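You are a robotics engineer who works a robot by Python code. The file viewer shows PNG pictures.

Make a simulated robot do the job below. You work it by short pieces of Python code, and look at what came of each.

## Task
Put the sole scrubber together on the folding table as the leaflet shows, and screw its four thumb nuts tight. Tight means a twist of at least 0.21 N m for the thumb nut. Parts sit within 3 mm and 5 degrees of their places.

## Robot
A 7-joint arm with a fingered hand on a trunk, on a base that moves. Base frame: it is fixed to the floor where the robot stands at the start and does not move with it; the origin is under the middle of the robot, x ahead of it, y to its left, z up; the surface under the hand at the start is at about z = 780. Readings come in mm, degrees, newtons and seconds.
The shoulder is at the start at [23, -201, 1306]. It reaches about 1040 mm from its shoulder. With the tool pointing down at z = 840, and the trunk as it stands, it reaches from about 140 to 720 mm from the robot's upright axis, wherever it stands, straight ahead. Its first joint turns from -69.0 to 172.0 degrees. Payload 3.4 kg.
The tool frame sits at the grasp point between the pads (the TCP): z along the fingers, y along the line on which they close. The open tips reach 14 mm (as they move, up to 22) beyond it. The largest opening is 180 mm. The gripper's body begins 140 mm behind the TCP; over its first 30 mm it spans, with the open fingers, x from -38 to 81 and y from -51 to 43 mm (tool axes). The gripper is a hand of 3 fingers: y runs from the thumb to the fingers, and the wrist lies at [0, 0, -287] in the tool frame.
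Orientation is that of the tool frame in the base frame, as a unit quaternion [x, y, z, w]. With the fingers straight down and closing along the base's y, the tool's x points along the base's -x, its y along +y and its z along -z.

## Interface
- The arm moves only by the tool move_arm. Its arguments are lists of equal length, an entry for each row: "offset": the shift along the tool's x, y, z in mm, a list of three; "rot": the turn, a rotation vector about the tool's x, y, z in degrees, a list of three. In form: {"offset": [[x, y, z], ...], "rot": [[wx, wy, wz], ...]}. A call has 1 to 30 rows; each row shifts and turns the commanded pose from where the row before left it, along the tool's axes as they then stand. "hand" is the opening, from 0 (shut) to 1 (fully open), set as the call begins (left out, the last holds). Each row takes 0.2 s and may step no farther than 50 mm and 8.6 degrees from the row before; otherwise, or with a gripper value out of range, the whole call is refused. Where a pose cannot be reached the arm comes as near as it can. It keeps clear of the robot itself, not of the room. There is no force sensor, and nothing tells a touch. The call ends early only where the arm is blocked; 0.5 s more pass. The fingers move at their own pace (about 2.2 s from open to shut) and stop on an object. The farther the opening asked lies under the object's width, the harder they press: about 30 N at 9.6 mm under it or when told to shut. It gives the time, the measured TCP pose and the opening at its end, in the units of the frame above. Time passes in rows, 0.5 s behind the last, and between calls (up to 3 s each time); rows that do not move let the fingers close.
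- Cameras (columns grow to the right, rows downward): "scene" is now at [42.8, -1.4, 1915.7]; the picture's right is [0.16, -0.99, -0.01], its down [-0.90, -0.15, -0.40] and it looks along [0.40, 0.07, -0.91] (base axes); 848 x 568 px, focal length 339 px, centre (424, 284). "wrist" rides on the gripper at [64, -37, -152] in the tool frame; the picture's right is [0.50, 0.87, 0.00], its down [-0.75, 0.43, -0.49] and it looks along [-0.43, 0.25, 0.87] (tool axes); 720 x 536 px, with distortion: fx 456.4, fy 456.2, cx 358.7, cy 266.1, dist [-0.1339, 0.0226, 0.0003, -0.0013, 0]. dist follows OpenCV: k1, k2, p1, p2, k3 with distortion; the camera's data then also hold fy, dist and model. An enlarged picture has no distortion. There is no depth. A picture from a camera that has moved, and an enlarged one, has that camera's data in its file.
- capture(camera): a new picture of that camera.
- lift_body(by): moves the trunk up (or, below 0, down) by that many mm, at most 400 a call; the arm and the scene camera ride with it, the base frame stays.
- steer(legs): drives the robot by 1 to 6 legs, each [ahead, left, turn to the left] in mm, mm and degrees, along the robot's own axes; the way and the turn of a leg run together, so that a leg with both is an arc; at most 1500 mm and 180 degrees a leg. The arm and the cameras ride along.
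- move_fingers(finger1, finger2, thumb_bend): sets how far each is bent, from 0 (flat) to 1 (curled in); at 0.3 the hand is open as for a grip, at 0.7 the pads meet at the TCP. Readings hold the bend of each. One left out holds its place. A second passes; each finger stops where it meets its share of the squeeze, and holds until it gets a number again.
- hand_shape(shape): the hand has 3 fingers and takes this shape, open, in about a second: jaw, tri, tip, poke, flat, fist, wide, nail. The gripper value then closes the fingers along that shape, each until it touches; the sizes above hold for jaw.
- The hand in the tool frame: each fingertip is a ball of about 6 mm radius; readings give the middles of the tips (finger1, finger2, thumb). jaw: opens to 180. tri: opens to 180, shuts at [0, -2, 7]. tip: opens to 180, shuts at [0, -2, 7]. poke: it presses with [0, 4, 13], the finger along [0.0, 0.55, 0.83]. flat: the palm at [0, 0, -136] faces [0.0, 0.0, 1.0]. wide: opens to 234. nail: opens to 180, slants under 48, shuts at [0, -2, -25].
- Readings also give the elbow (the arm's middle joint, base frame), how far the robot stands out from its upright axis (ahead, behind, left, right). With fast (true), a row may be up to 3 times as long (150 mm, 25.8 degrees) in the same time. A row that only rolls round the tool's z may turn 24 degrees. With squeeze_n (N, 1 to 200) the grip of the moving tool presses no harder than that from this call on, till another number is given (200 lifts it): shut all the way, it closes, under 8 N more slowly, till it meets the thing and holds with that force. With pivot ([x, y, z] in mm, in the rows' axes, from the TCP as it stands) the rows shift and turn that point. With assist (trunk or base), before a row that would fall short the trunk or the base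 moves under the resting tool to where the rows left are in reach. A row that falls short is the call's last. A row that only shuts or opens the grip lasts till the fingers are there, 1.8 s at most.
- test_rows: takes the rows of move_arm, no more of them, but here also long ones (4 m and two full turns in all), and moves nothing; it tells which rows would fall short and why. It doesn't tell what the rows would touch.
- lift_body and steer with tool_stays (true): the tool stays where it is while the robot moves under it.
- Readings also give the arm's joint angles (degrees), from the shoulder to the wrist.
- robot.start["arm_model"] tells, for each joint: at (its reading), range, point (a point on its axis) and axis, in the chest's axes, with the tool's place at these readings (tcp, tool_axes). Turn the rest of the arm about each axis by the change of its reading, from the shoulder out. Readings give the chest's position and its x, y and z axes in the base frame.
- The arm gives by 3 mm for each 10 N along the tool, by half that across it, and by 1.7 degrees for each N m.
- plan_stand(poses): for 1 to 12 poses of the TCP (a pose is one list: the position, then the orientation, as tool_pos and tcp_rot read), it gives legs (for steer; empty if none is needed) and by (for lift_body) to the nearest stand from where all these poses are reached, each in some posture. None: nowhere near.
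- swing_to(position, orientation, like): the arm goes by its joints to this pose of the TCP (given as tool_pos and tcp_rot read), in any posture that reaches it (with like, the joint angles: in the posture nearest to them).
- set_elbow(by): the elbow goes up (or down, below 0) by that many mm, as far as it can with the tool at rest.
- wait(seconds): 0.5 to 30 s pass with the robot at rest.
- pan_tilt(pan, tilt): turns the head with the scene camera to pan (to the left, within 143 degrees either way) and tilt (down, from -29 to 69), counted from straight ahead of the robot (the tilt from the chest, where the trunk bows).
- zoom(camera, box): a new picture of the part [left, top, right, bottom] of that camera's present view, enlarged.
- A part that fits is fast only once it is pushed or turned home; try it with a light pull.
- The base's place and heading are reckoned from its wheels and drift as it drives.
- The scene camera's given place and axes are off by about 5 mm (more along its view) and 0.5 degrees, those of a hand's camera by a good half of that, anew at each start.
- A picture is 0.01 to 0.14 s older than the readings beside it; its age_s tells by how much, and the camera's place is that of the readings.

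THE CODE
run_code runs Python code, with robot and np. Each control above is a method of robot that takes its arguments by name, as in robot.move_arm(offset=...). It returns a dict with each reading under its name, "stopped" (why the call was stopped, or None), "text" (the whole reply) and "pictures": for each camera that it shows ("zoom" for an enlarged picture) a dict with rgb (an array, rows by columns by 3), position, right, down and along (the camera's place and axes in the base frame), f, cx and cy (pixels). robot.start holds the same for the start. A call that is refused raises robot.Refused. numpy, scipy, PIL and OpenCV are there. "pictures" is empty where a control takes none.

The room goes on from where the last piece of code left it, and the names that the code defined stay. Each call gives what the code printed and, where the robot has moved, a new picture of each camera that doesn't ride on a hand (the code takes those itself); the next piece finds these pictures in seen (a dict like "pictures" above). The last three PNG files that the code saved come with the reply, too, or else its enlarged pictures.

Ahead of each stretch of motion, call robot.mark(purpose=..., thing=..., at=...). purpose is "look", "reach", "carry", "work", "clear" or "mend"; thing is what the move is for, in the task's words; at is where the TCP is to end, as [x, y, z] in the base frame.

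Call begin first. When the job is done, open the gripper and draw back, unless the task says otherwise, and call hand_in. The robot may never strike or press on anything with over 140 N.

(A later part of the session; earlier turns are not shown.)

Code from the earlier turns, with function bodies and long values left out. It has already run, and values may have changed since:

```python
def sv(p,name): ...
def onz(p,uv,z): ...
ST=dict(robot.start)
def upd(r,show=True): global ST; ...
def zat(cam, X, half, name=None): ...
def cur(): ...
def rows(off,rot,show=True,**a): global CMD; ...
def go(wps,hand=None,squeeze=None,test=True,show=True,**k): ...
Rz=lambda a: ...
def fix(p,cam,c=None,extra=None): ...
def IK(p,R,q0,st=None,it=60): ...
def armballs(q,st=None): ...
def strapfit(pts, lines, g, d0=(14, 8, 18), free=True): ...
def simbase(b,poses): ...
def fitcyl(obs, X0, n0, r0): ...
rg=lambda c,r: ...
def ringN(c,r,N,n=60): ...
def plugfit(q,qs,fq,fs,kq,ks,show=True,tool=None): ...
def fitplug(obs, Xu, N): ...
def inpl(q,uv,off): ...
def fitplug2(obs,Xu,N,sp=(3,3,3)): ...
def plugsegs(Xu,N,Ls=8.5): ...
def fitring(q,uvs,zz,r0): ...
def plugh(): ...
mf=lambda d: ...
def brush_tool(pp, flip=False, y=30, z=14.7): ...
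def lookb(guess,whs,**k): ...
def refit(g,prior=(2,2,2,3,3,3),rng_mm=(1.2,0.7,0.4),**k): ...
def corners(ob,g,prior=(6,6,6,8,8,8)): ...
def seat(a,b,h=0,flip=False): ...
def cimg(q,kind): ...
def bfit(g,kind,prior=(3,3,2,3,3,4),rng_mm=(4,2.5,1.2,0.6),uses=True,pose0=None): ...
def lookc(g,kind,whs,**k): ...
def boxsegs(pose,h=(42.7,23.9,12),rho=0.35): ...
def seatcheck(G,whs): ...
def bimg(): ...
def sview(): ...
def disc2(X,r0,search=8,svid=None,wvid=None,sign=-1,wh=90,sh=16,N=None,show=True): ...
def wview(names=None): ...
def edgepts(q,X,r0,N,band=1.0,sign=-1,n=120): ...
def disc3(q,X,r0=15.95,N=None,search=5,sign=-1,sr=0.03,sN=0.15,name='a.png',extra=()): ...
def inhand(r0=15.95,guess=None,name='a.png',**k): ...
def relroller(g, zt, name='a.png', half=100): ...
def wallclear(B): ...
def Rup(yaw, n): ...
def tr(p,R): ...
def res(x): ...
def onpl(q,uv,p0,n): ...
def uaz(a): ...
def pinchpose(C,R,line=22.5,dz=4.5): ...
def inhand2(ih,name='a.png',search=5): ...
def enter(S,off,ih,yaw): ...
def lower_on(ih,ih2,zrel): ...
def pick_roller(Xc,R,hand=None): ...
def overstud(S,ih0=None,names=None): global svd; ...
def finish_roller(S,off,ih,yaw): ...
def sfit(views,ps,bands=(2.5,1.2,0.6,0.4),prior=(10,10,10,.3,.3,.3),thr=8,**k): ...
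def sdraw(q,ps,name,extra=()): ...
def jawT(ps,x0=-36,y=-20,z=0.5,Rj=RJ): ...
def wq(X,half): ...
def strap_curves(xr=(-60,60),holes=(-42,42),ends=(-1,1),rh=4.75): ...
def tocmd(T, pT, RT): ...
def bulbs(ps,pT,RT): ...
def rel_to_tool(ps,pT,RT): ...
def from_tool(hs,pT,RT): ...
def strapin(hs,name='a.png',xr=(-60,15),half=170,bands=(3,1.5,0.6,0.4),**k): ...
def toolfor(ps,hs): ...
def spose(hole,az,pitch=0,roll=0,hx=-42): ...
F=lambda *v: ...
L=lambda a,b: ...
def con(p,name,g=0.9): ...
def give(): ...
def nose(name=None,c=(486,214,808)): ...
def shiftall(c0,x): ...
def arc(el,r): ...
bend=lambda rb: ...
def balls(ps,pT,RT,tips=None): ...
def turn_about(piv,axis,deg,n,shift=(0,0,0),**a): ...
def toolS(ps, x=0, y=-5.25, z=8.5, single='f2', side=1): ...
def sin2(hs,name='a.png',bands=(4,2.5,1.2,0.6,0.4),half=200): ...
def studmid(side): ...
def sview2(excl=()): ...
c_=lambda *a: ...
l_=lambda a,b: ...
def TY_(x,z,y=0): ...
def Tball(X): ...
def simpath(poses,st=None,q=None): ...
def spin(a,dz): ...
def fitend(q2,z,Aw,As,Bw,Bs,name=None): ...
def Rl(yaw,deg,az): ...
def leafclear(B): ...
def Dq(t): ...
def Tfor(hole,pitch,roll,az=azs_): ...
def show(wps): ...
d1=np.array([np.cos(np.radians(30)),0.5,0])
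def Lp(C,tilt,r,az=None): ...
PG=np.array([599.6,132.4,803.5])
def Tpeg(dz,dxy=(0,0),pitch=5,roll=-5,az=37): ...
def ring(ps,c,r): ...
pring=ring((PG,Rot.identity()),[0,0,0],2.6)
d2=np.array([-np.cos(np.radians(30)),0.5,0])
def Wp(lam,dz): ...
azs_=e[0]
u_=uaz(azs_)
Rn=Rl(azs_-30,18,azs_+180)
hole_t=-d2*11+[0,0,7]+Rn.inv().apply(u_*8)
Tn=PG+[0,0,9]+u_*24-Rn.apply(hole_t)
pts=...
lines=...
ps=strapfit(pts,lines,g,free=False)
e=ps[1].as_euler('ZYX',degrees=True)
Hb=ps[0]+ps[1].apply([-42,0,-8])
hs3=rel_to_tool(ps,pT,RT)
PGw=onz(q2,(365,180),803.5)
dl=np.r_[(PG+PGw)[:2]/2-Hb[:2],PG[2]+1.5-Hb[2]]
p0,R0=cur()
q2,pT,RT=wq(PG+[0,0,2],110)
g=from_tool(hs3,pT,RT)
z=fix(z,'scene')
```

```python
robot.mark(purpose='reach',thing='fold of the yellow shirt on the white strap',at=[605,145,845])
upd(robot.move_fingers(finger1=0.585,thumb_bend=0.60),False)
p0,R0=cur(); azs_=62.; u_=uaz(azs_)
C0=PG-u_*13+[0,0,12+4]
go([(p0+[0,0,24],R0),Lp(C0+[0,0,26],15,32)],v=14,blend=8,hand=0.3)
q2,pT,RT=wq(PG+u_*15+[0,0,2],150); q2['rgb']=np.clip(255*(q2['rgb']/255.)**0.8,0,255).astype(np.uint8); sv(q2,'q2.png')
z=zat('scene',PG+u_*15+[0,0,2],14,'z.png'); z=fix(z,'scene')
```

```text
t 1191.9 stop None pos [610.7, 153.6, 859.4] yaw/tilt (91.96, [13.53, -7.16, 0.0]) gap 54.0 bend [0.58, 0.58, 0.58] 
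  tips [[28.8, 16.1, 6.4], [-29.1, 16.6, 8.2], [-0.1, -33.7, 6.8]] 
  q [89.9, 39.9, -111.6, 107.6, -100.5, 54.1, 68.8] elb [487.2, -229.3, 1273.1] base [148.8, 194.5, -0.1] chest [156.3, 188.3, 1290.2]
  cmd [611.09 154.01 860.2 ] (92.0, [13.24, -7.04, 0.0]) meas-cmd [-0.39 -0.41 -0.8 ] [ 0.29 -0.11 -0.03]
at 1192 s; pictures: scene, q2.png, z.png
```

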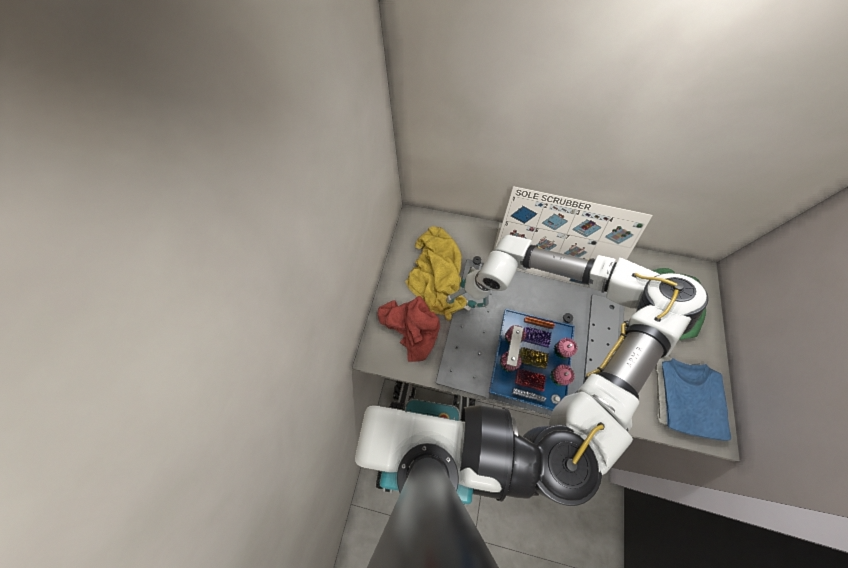

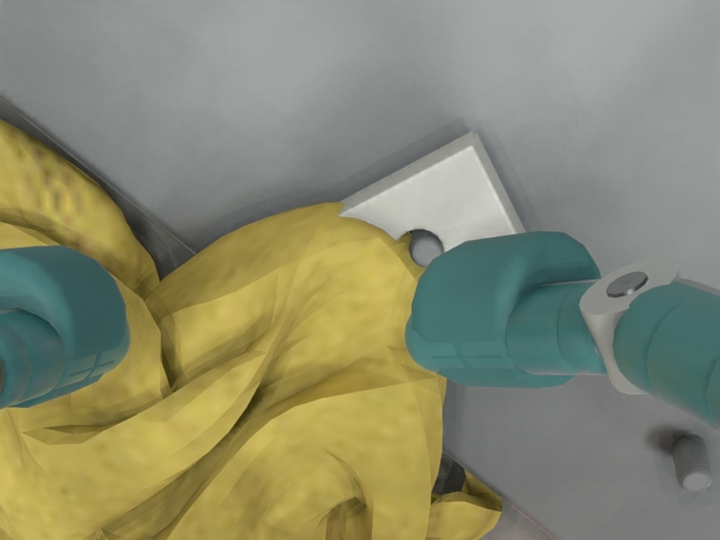

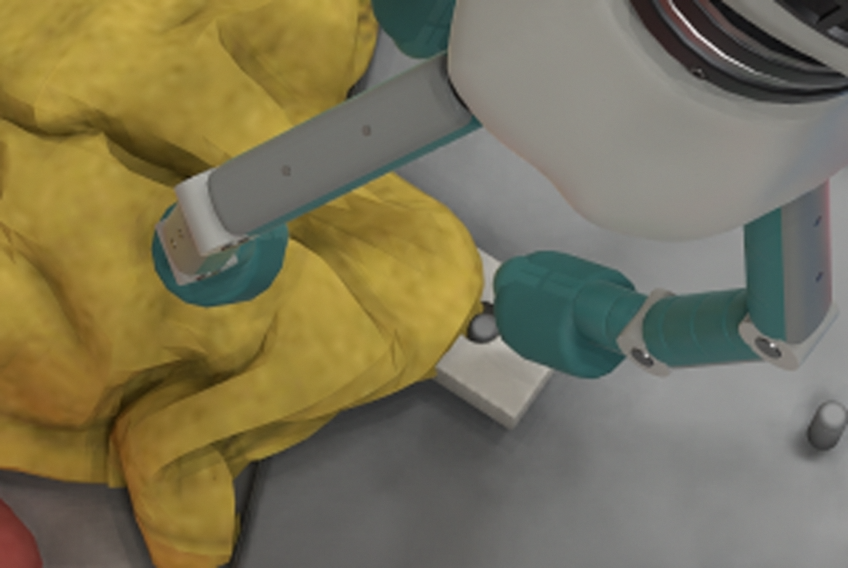

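```python
def Bp(B,tilt,r,az=None):
    az=azs_ if az is None else az
    R_=Rl(az+30,tilt,az+180); return (np.array(B,float)-R_.apply(d1*r+[0,0,7]),R_)
B0=PG-u_*12; B0[2]=803.5
go([Bp(B0+[0,0,16],10,33),Bp(B0,10,33)],v=7,blend=4,squeeze=40); print(give())
q2,pT,RT=wq(PG+u_*15+[0,0,2],150); sv(q2,'a.png')
upd(robot.move_fingers(finger2=0.74,thumb_bend=0.74)); print(give())
q2,pT,RT=wq(PG+u_*15+[0,0,2],150); sv(q2,'b.png')
z=zat('scene',PG+u_*15+[0,0,2],14,'z.png'); z=fix(z,'scene')
```

```text
t 1194.1 stop None pos [608.4, 148.7, 819.4] yaw/tilt (92.12, [8.7, -4.87, 0.0]) gap 54.8 bend [0.59, 0.58, 0.58] 
  tips [[27.8, 14.9, 5.5], [-29.1, 16.6, 8.2], [-0.1, -33.7, 6.8]] 
  q [87.1, 35.4, -113.1, 102.3, -101.0, 56.5, 68.6] elb [499.9, -203.7, 1253.6] base [148.8, 194.4, -0.1] chest [154.2, 189.1, 1289.5]
  cmd [608.65 149.43 816.12] (92.0, [8.83, -4.69, 0.0]) meas-cmd [-0.25 -0.73  3.28] [-0.14 -0.19  0.09]
[-0.25 -0.73  3.28]
t 1196.2 stop None pos [609.9, 149.7, 821.7] yaw/tilt (92.2, [8.53, -4.7, 0.0]) gap 22.0 bend [0.58, 0.71, 0.69] 
  tips [[27.7, 16.4, 7.0], [-1.3, 6.9, 2.8], [-0.3, -7.7, 6.4]] 
  q [87.2, 35.2, -113.0, 102.1, -100.8, 56.8, 68.4] elb [503.7, -202.6, 1255.0] base [148.8, 194.5, -0.1] chest [154.0, 189.1, 1289.4]
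[1.25 0.27 5.58]
at 1198 s; pictures: scene, a.png, b.png, z.png
```

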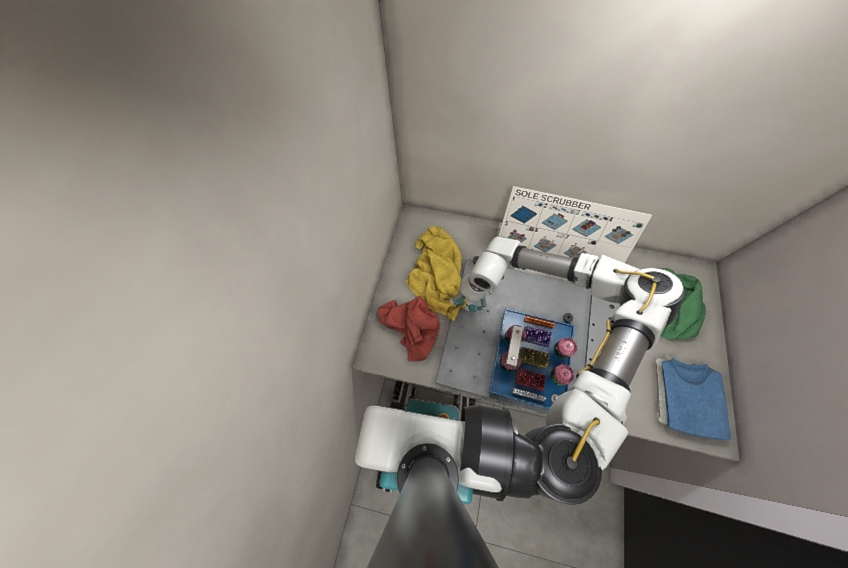

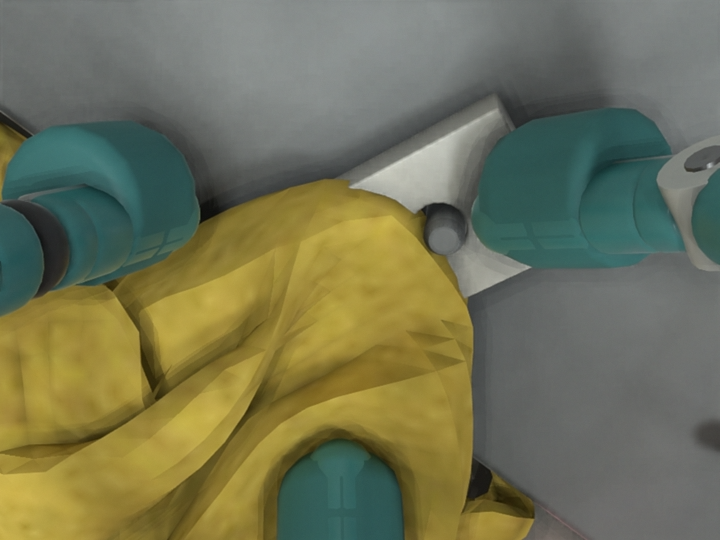

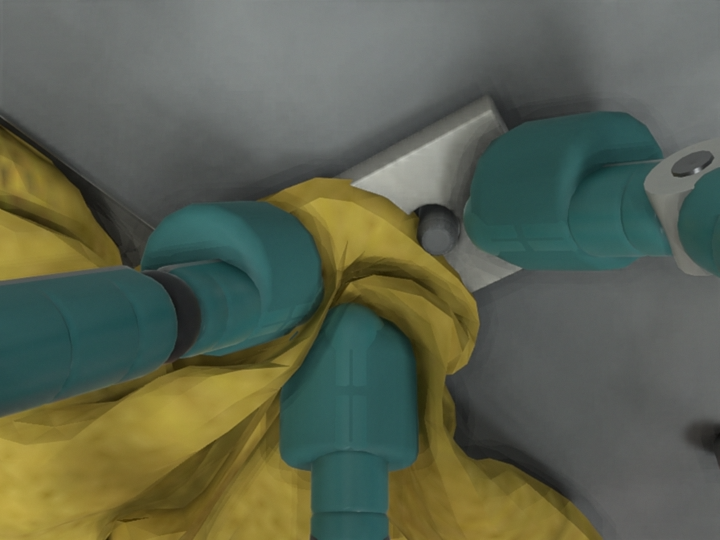

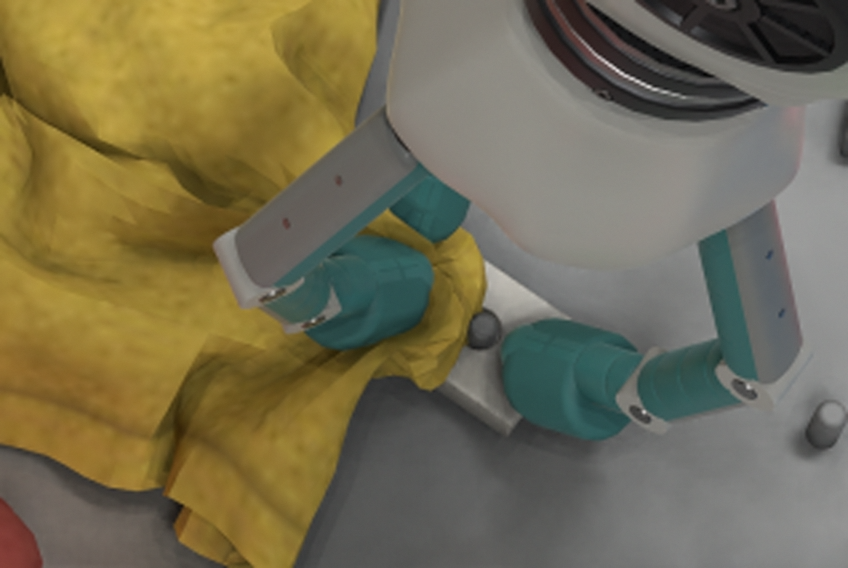

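```python
robot.mark(purpose='work',thing='yellow shirt off the white strap',at=Bp(B0+[0,0,3],27,55)[0].round().tolist())
B1=B0+[0,0,3]
go([Bp(B1,27,33)],v=6,w=5); print(give())
q2,pT,RT=wq(PG+u_*15+[0,0,2],150); sv(q2,'a.png')
upd(robot.move_fingers(finger1=0.50),False); print(ST['bend'],give())
for r_ in (39,45,51):
    go([Bp(B1,27,r_)],v=4,show=False); gv=give(); print(r_,gv,'along',round(gv@u_,1),ST['bend'],ST['fingertips'])
    if gv@u_<-4.5: break
q2,pT,RT=wq(PG+u_*15+[0,0,2],170); sv(q2,'b.png')
z=zat('scene',PG+u_*15+[0,0,2],14,'z.png'); z=fix(z,'scene')
```

```text
t 1199.7 stop None pos [607.5, 143.8, 828.8] yaw/tilt (92.08, [23.71, -12.58, 0.0]) gap 20.3 bend [0.59, 0.71, 0.7] 
  tips [[27.1, 16.7, 7.2], [-0.2, 6.6, 3.0], [-0.3, -7.7, 6.4]] 
  q [83.4, 48.2, -112.0, 110.4, -109.0, 39.8, 66.8] elb [449.6, -272.6, 1240.4] base [148.8, 194.5, -0.1] chest [155.5, 187.3, 1290.0]
  cmd [606.28 144.96 827.72] (92.0, [23.84, -12.68, 0.0]) meas-cmd [ 1.22 -1.16  1.08] [-0.15  0.06  0.08]
[ 1.22 -1.16  1.08]
[0.53, 0.71, 0.7] [1.32 1.74 4.78]
39 [-0.19 -1.68  3.76] along -1.6 [0.52, 0.71, 0.7] [[39.1, 23.3, 6.1], [-0.8, 7.4, 2.9], [0.2, -6.6, 6.4]]
45 [-2.1  -3.5   2.43] along -4.1 [0.51, 0.71, 0.7] [[40.8, 25.5, 7.0], [1.2, 6.3, 3.2], [0.2, -6.6, 6.4]]
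51 [-1.31 -2.62 -0.29] along -2.9 [0.52, 0.72, 0.7] [[38.9, 25.7, 8.1], [1.9, 7.1, 3.3], [-0.2, -5.7, 7.4]]
at 1208 s; pictures: scene, a.png, b.png, z.png
```

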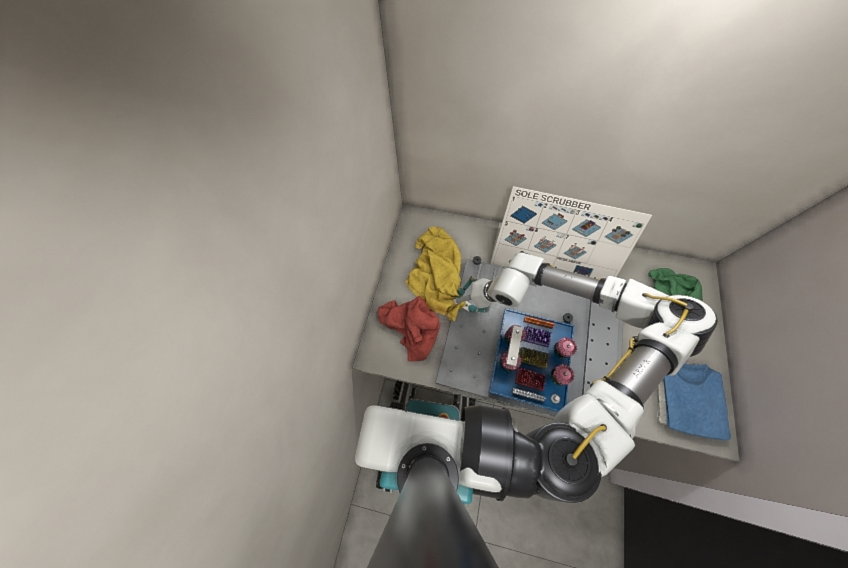

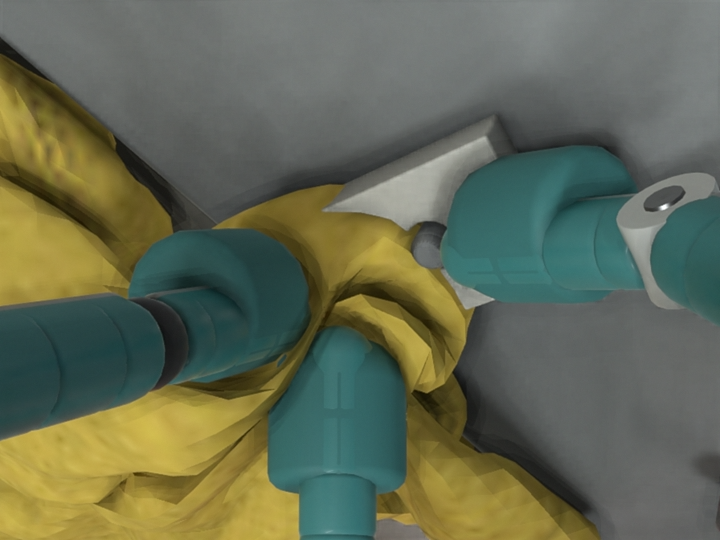

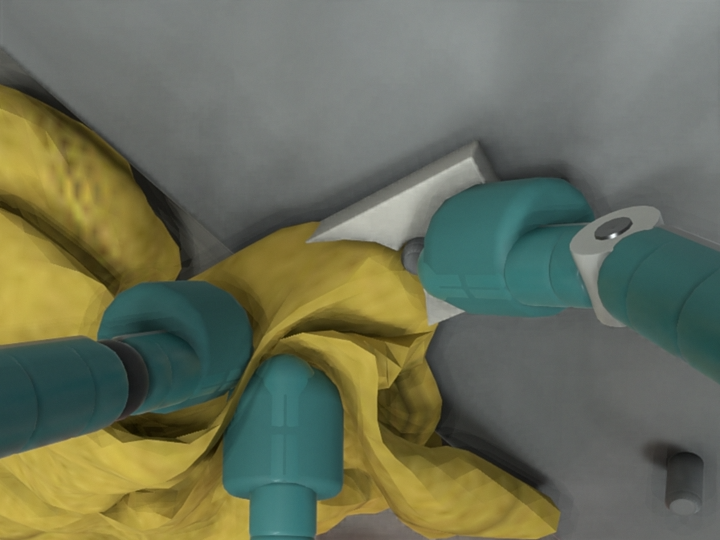

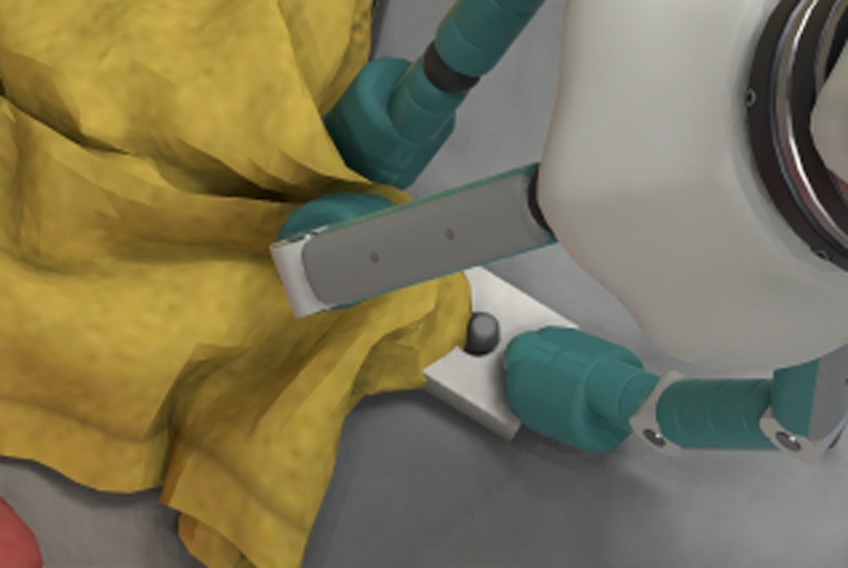

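```python
go([Bp(B1,45,50)],v=6,w=5); print(give())
q2,pT,RT=wq(PG+u_*15+[0,0,8],170); sv(q2,'a.png')
upd(robot.move_fingers(finger1=0.465),False); print(ST['bend'],give())
for r_ in (55,60):
    go([Bp(B1,45,r_)],v=4,show=False); gv=give(); print(r_,gv,'along',round(gv@(u_*.707+[0,0,.707]),1),ST['bend'],ST['fingertips'])
    if gv@(u_*.707+[0,0,.707])<-5: break
q2,pT,RT=wq(PG+u_*15+[0,0,8],190); sv(q2,'b.png')
z=zat('scene',PG+u_*15+[0,0,8],14,'z.png'); z=fix(z,'scene')
```

```text
t 1212.8 stop None pos [608.1, 146.1, 847.6] yaw/tilt (91.93, [39.42, -20.95, 0.0]) gap 36.6 bend [0.51, 0.72, 0.71] 
  tips [[41.7, 24.8, 6.1], [4.8, 7.7, 1.7], [-0.2, -5.7, 7.4]] 
  q [77.3, 58.2, -111.8, 112.5, -110.3, 18.4, 58.4] elb [394.4, -316.1, 1225.2] base [148.8, 194.5, -0.1] chest [154.2, 187.4, 1289.9]
  cmd [608.24 148.65 846.81] (92.0, [39.73, -21.13, 0.0]) meas-cmd [-0.14 -2.55  0.79] [-0.29  0.22 -0.05]
[-0.14 -2.55  0.79]
[0.5, 0.72, 0.71] [-0.24 -3.95  0.49]
55 [-0.2  -4.97  1.06] along -2.4 [0.49, 0.73, 0.71] [[47.9, 27.8, 5.8], [6.1, 6.7, 0.9], [0.2, -4.3, 7.4]]
60 [-0.86 -4.79 -0.18] along -3.4 [0.47, 0.74, 0.71] [[50.1, 31.5, 6.7], [9.2, 5.1, 0.2], [-0.8, -2.6, 5.3]]
at 1219 s; pictures: scene, a.png, b.png, z.png
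```

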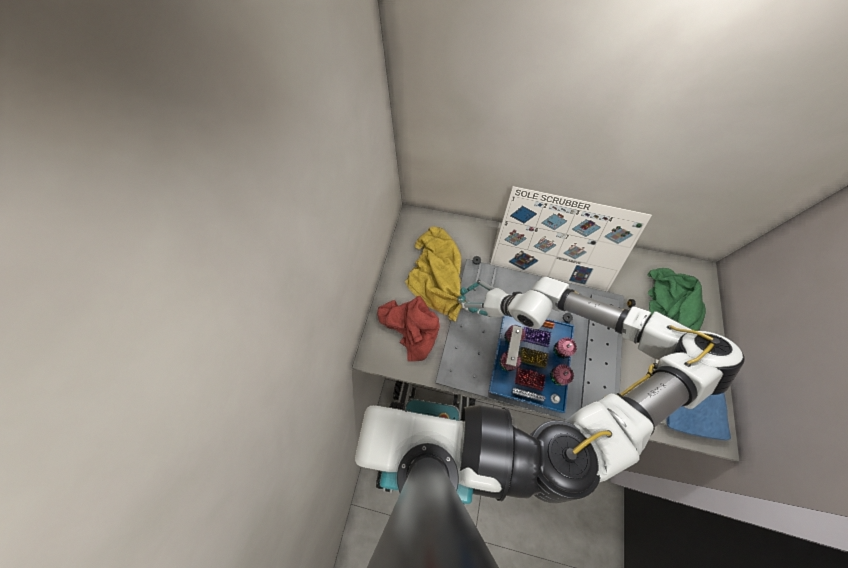

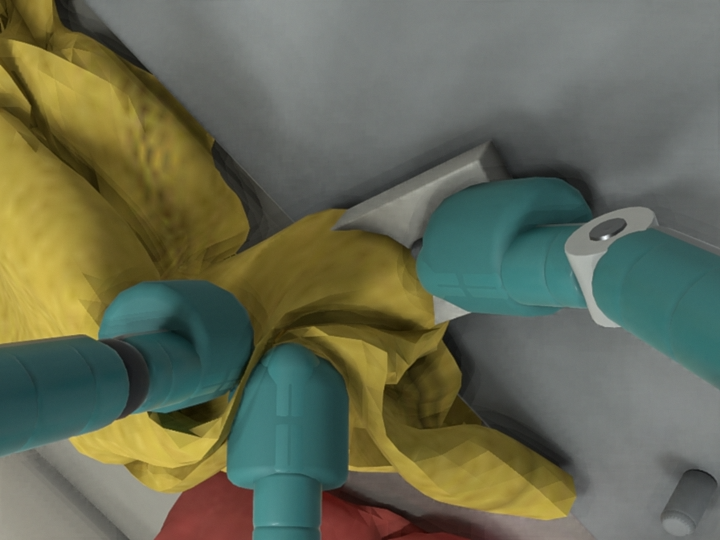

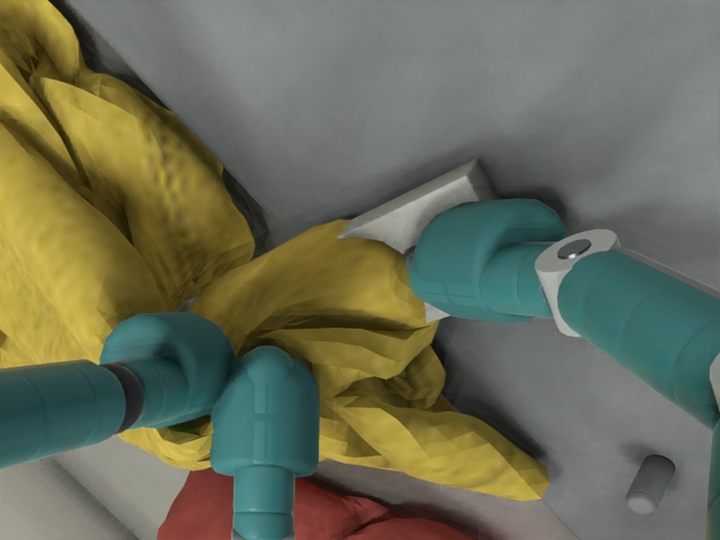

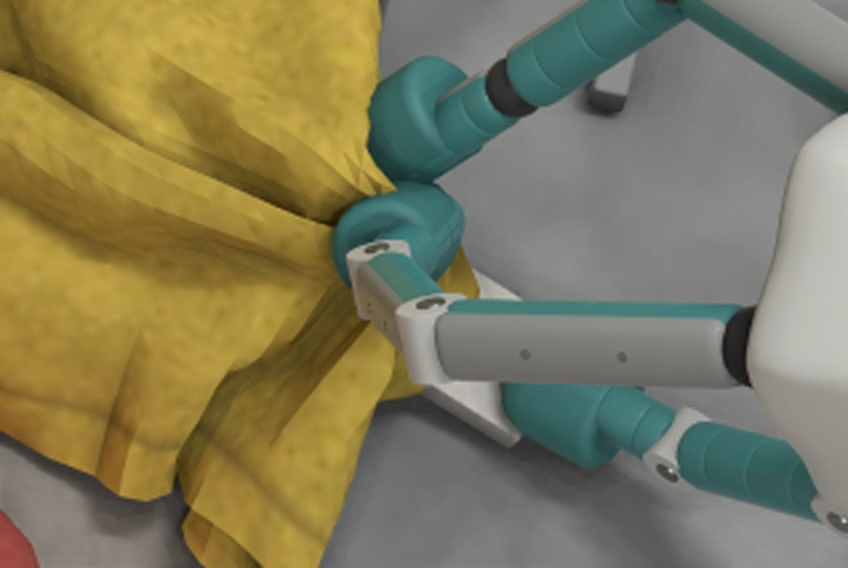

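```python
rows([[0,0,0]],[[0,0,0]],show=False,squeeze_n=60)
upd(robot.move_fingers(finger2=0.78,thumb_bend=0.76,finger1=0.44)); print(give())
q=np.array(ST['joint angles']); p_,R_=Bp(B1,55,62); q,e_=IK(p_,R_,q,ST)
B=armballs(q); print([(n,np.round(c),r_) for c,r_,n in B if c[2]-r_<960])
go([Bp(B1,55,62)],v=4,w=3); print(give())
q2,pT,RT=wq(PG+u_*15+[0,0,15],200); sv(q2,'b.png')
z=zat('scene',PG+u_*15+[0,0,8],14,'z.png'); z=fix(z,'scene')
```

```text
t 1224.5 stop None pos [611.1, 156.5, 854.9] yaw/tilt (91.93, [39.78, -21.12, 0.0]) gap 49.3 bend [0.45, 0.78, 0.74] 
  tips [[61.7, 19.3, 5.2], [15.8, -3.2, -9.0], [-0.5, 4.1, 3.5]] 
  q [77.5, 57.4, -110.5, 112.8, -110.7, 19.4, 59.8] elb [398.4, -311.9, 1227.1] base [148.8, 194.5, -0.1] chest [154.5, 188.8, 1290.2]
[-0.46  1.61  1.02]
[('hand', array([ 509.,  -37., 1009.]), 52), ('hand', array([521., -15., 991.]), 52), ('hand', array([533.,   7., 974.]), 52), ('hand', array([544.,  29., 956.]), 52), ('cam', array([598., -24., 920.]), 32)]
t 1226.5 stop None pos [609.3, 146.9, 861.1] yaw/tilt (91.92, [48.8, -25.81, 0.0]) gap 41.0 bend [0.47, 0.78, 0.74] 
  tips [[43.4, 38.9, 10.3], [15.8, -3.2, -9.0], [-0.5, 4.1, 3.5]] 
  q [87.6, 56.5, -132.0, 110.6, -101.4, -5.4, 50.6] elb [404.5, -316.5, 1257.3] base [148.7, 194.4, -0.1] chest [154.6, 188.7, 1291.7]
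  cmd [607.97 148.14 861.3 ] (92.0, [48.56, -25.82, 0.0]) meas-cmd [ 1.33 -1.24 -0.2 ] [0.26 0.05 0.01]
[ 1.33 -1.24 -0.2 ]
at 1227 s; pictures: scene, b.png, z.png
```

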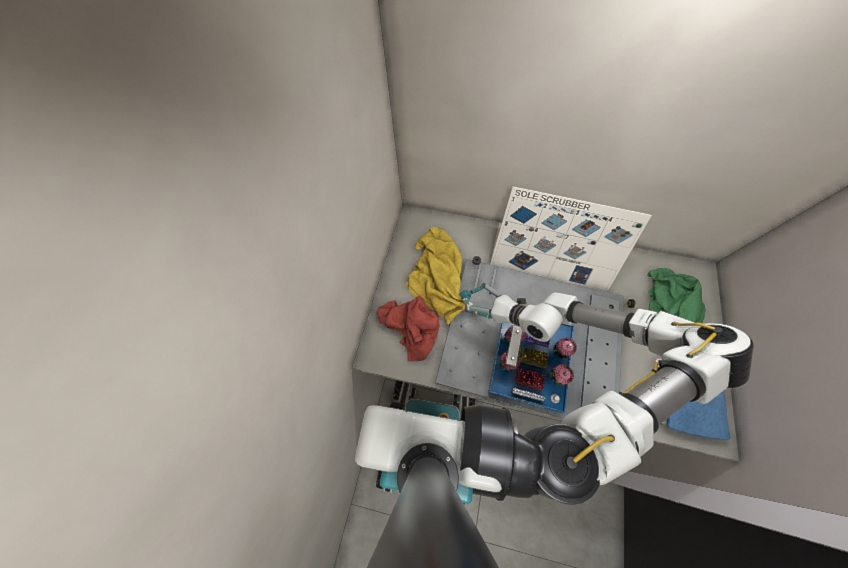

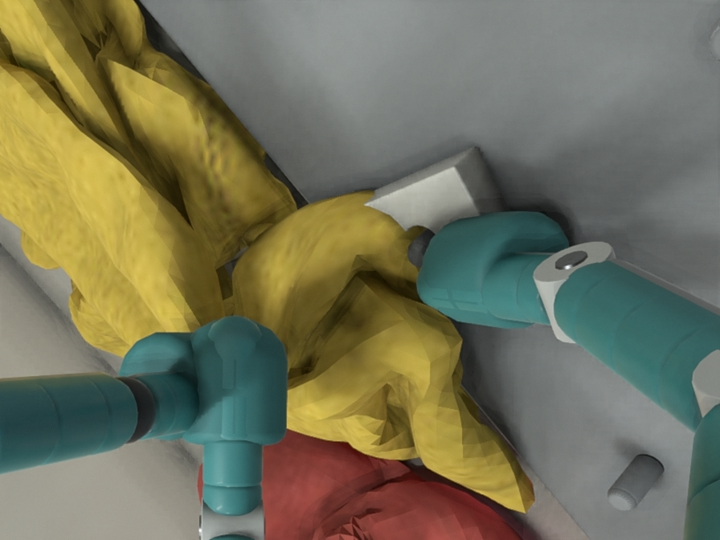

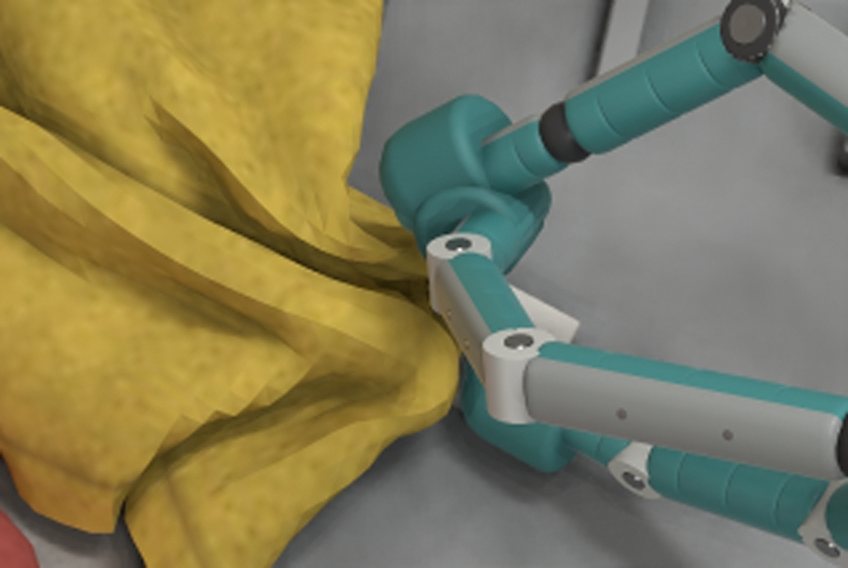

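```python
robot.mark(purpose='mend',thing='fold of the yellow shirt on the white strap',at=[600,140,850])
p0,R0=cur()
go([(p0+[0,0,12],Rl(92,48,242)),(np.array([602,140,868.]),Rl(100,30,250))],v=12,w=6,blend=6,squeeze=40)
upd(robot.move_fingers(finger1=0.62,finger2=0.62,thumb_bend=0.62),False)
upd(robot.set_elbow(by=-130))
go([((600,141,852),Rl(120,12,270))],v=12,w=6)
q2,pT,RT=wq(PG+u_*10+[0,0,2],130); q2['rgb']=np.clip(255*(q2['rgb']/255.)**0.8,0,255).astype(np.uint8); sv(q2,'q2.png')
z=zat('scene',PG+u_*10+[0,0,2],14,'z.png'); z=fix(z,'scene')
```

```text
t 1228.7 stop None pos [602.5, 139.9, 866.9] yaw/tilt (99.99, [28.22, -10.36, 0.0]) gap 48.4 bend [0.44, 0.78, 0.74] 
  tips [[55.7, 32.0, 6.4], [15.8, -3.2, -9.0], [-0.5, 4.1, 3.5]] 
  q [91.8, 51.3, -119.7, 111.6, -95.4, 33.4, 49.3] elb [435.4, -288.3, 1279.7] base [148.8, 194.5, -0.1] chest [155.2, 187.9, 1290.9]
  cmd [602. 140. 868.] (100.0, [28.19, -10.26, 0.0]) meas-cmd [ 0.5 -0.1 -1.1] [ 0.03 -0.1  -0.03]
t 1231.5 stop None pos [601.3, 141.2, 865.6] yaw/tilt (99.92, [28.3, -10.3, 0.0]) gap 26.7 bend [0.62, 0.62, 0.62] 
  tips [[20.9, 12.1, 8.4], [-21.1, 11.6, 8.0], [-0.5, -23.7, 7.1]] 
  q [54.9, 54.8, -73.5, 112.1, -105.2, 56.1, 42.7] elb [377.5, -304.5, 1152.7] base [148.8, 194.5, -0.1] chest [155.6, 188.2, 1290.0]
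t 1233.5 stop None pos [599.2, 140.9, 851.0] yaw/tilt (119.91, [12.24, 0.08, 0.0]) gap 26.7 bend [0.62, 0.62, 0.62] 
  tips [[20.9, 12.1, 8.4], [-21.1, 11.6, 8.0], [-0.5, -23.7, 7.1]] 
  q [64.3, 42.2, -79.4, 103.3, -104.8, 76.5, 29.3] elb [452.3, -242.0, 1155.7] base [148.8, 194.5, -0.1] chest [156.1, 187.4, 1288.9]
  cmd [600. 141. 852.] (120.0, [12.0, -0.0, 0.0]) meas-cmd [-0.8 -0.1 -1. ] [ 0.24  0.1  -0.08]
at 1234 s; pictures: scene, q2.png, z.png
```

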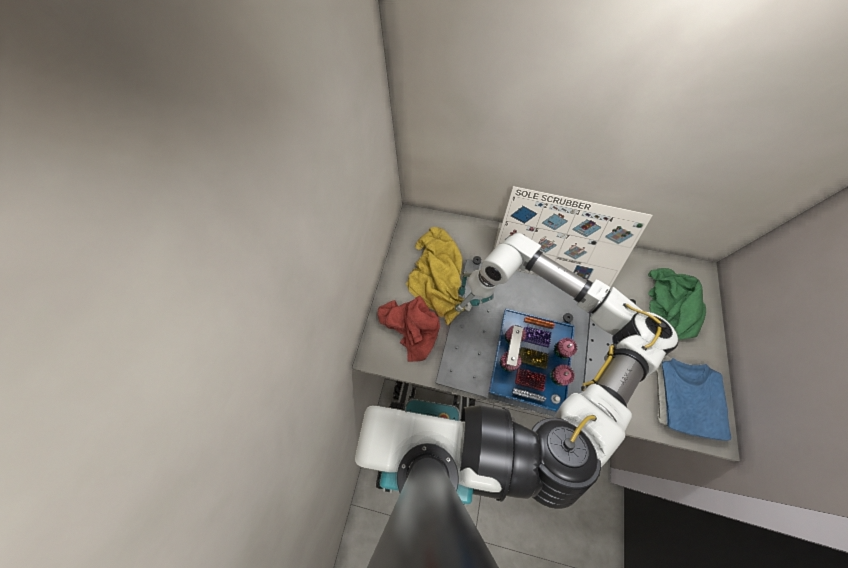

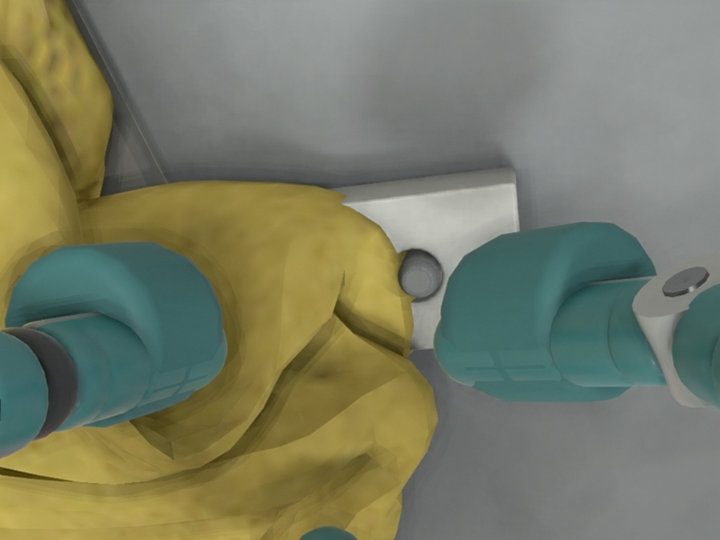

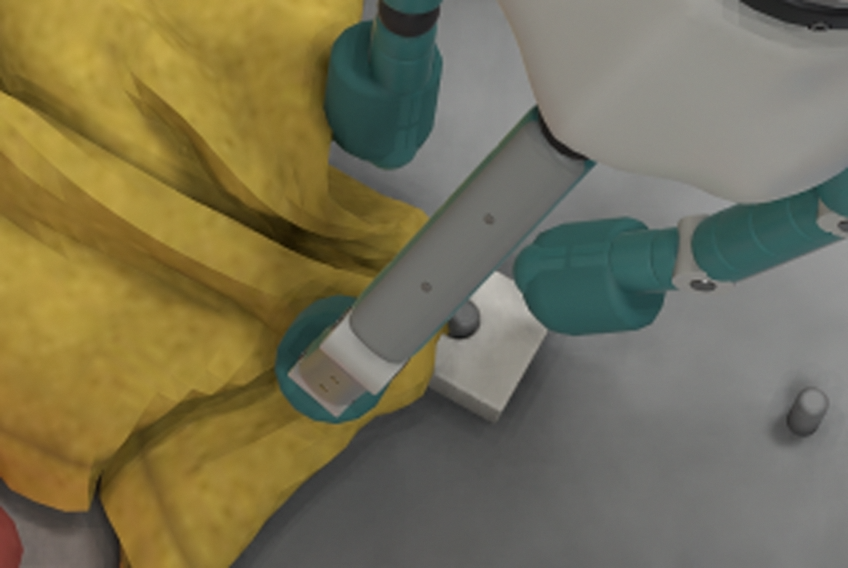

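```python
g=spose([599.6,132.4,801],65,0,0)
pts=[(q2,c_(-60,-14,0),(517,181),1),(q2,c_(-60,-14,-8),(514,168),1.5),(q2,c_(-42,0,0),(420,273),2),(z,c_(-60,14,0),(498,409),2),(z,c_(-60,14,-8),(495,423),2)]
lines=[(q2,l_((-60,-14,0),(-30,-14,0)),(343,203),1),(q2,l_((-60,-14,-8),(-30,-14,-8)),(333,188),1.5),(q2,l_((-60,-14,0),(-60,14,0)),(520,231),1),(q2,l_((-60,14,0),(-30,14,0)),(420,350),1.5),
       (z,l_((-60,14,0),(-30,14,0)),(434,372),2),(z,l_((-60,-14,0),(-30,-14,0)),(499,272),2),(z,l_((-60,-14,0),(-60,14,0)),(546,334),2)]
ps=strapfit(pts,lines,g,free=False)
e=ps[1].as_euler('ZYX',degrees=True); print(ps[0],e,ps[0]+ps[1].apply([-42,0,0]),ps[0]+ps[1].apply([-54,0,0]),pT)
azs_=e[0]; u_=uaz(azs_)
B0=ps[0]+ps[1].apply([-54.5,-3,0]); B0[2]=805.0; azl=88
simpath([Bp(B0,14,23,azl),Bp(B0,40,28,azl),Bp(B0,60,35,azl)])
go([Bp(B0+[0,0,14],14,23,azl),Bp(B0,14,23,azl)],v=7,blend=4,squeeze=40); print(give())
q2,pT,RT=wq(PG+u_*10+[0,0,2],130); sv(q2,'a.png'); balls(ps,pT,RT)
upd(robot.move_fingers(finger2=0.73,thumb_bend=0.73)); print(give())
q2,pT,RT=wq(PG+u_*10+[0,0,2],130); sv(q2,'b.png')
z=zat('scene',PG+u_*10+[0,0,2],14,'z.png'); z=fix(z,'scene')
```

```text
res [-0.2  0.1  0.8 -1.4 -2.6  1.2  1.2  1.2 -0.7 -0.1 -0.6  0.4  0.1  0.4  0.4 -0.6 -0.4  0.   0.   0. ] d [14.  8. 18.]
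[614.67 171.98 805.24] [68.64 -3.92  1.44] [599.41 132.95 802.37] [595.04 121.8  801.55] [598.08 141.24 851.42]
[598. 141. 817.] (118.0, [13.99, -0.49, 0.0]) [  61.   43.  -80.  101. -106.   71.   28.] 0.1 {'right': (406, 'elbow'), 'left': (311, 'hand'), 'far': (264, 'wrist'), 'table': (149, 'hand')}
[598. 137. 828.] (118.0, [39.98, -1.4, 0.0]) [ 45.  55. -72.  98. -81.  50.  -3.] 0.0 {'right': (341, 'elbow'), 'left': (381, 'hand'), 'far': (273, 'cam'), 'table': (118, 'cam')}
[598. 132. 839.] (118.0, [59.96, -2.09, 0.0]) [ 29.  56. -61.  91. -54.  48. -36.] 0.0 {'right': (334, 'elbow'), 'left': (423, 'hand'), 'far': (272, 'cam'), 'table': (76, 'cam')}
t 1235.8 stop None pos [597.0, 140.9, 820.6] yaw/tilt (117.87, [14.09, -0.44, 0.0]) gap 25.6 bend [0.63, 0.62, 0.62] 
  tips [[18.9, 10.1, 7.8], [-21.1, 11.6, 8.0], [-0.5, -23.7, 7.1]] 
  q [60.8, 42.8, -79.7, 101.8, -106.5, 72.1, 29.0] elb [437.5, -244.7, 1142.6] base [148.8, 194.5, -0.1] chest [155.0, 188.4, 1289.0]
  cmd [598.38 140.86 817.36] (118.0, [13.99, -0.49, 0.0]) meas-cmd [-1.38  0.04  3.24] [ 0.1   0.08 -0.12]
[-1.38  0.04  3.24]
f1 strap frame [-51.8  -1.9   6. ] z 807.6
f2 strap frame [-27.3  29.2  11.6] z 815.7
th strap frame [-14.1  -9.5  12.5] z 816.5
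t 1236.7 stop None pos [598.0, 142.8, 820.5] yaw/tilt (117.87, [14.19, -0.5, 0.0]) gap 14.3 bend [0.62, 0.7, 0.7] 
  tips [[22.2, 12.6, 6.9], [-6.0, 6.0, 6.2], [0.6, -7.4, 6.7]] 
  q [60.9, 42.7, -79.7, 101.7, -106.5, 72.1, 29.1] elb [439.6, -239.9, 1140.4] base [148.7, 194.5, -0.1] chest [154.2, 189.6, 1289.6]
[-0.38  1.94  3.14]
at 1238 s; pictures: scene, a.png, b.png, z.png
```

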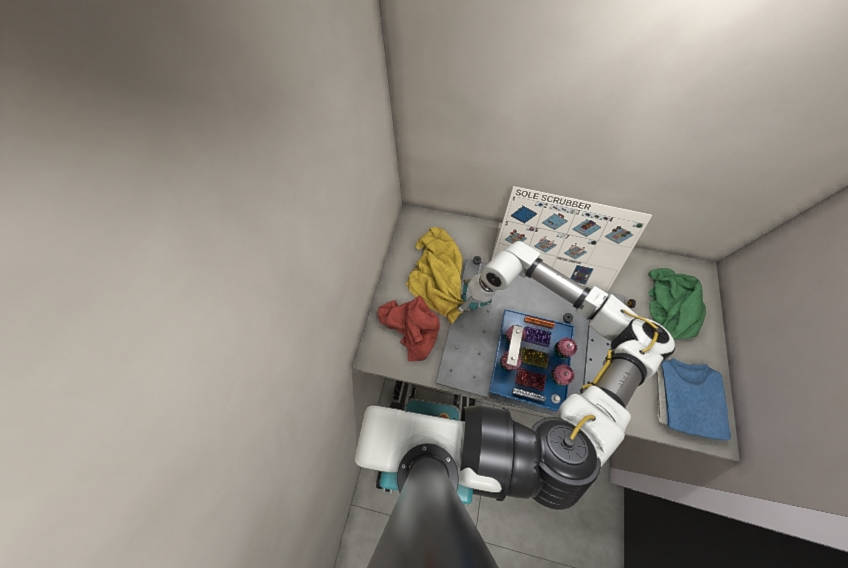

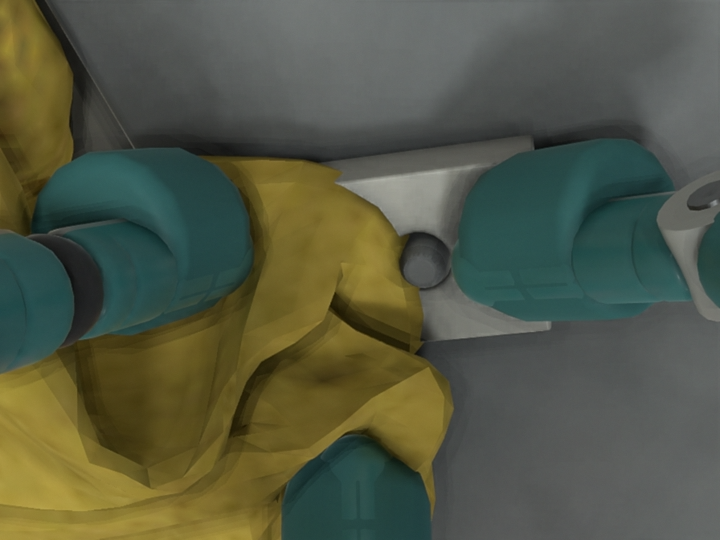

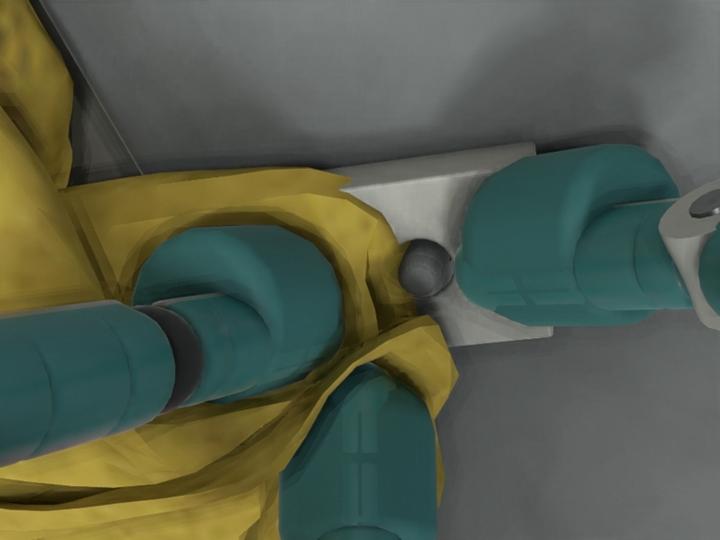

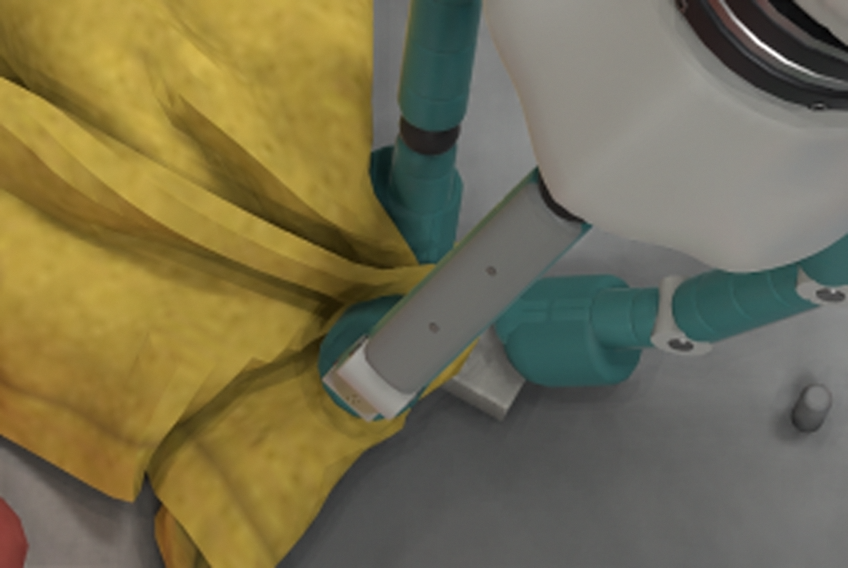

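```python
B1=B0+[0,0,2.0]
robot.mark(purpose='work',thing='yellow shirt off the white strap',at=Bp(B1,60,38,azl)[0].round().tolist())
go([Bp(B1,38,24,azl),Bp(B1+[0,0,1],58,24,azl)],v=6,w=5,blend=2); print(give())
q2,pT,RT=wq(PG+u_*8+[0,0,12],150); sv(q2,'a.png')
upd(robot.move_fingers(finger1=0.575),False); print(ST['bend'],give())
go([Bp(B1+[0,0,1],60,32,azl)],v=4,w=4); print(give())
q2,pT,RT=wq(PG+u_*8+[0,0,12],150); sv(q2,'b.png')
z=zat('scene',PG+u_*10+[0,0,8],14,'z.png'); z=fix(z,'scene')
```

```text
t 1241.3 stop None pos [599.1, 127.2, 832.5] yaw/tilt (118.03, [57.67, -2.42, 0.0]) gap 13.8 bend [0.62, 0.7, 0.7] 
  tips [[23.8, 7.7, 4.6], [-6.0, 6.0, 6.2], [0.6, -7.4, 6.7]] 
  q [29.9, 55.4, -61.1, 91.7, -57.5, 47.7, -32.3] elb [305.3, -306.3, 1084.5] base [148.8, 194.6, -0.1] chest [154.0, 188.8, 1289.8]
  cmd [597.89 127.03 832.06] (118.0, [57.96, -2.02, 0.0]) meas-cmd [1.21 0.17 0.44] [-0.29 -0.35 -0.17]
[1.21 0.17 0.44]
[0.59, 0.7, 0.7] [ 1.41 -1.13  1.74]
t 1245.7 stop None pos [598.8, 127.1, 837.6] yaw/tilt (117.89, [59.36, -2.29, 0.0]) gap 21.0 bend [0.59, 0.7, 0.7] 
  tips [[32.1, 10.2, 4.4], [-5.3, 5.6, 6.4], [0.6, -7.4, 6.7]] 
  q [28.9, 55.4, -60.2, 91.8, -55.8, 47.8, -33.7] elb [302.5, -307.0, 1081.6] base [148.8, 194.4, -0.1] chest [154.3, 186.7, 1288.2]
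  cmd [598.   130.18 839.21] (118.0, [59.96, -2.09, 0.0]) meas-cmd [ 0.8  -3.08 -1.61] [-0.59 -0.07 -0.16]
[ 0.8  -3.08 -1.61]
at 1247 s; pictures: scene, a.png, b.png, z.png
```

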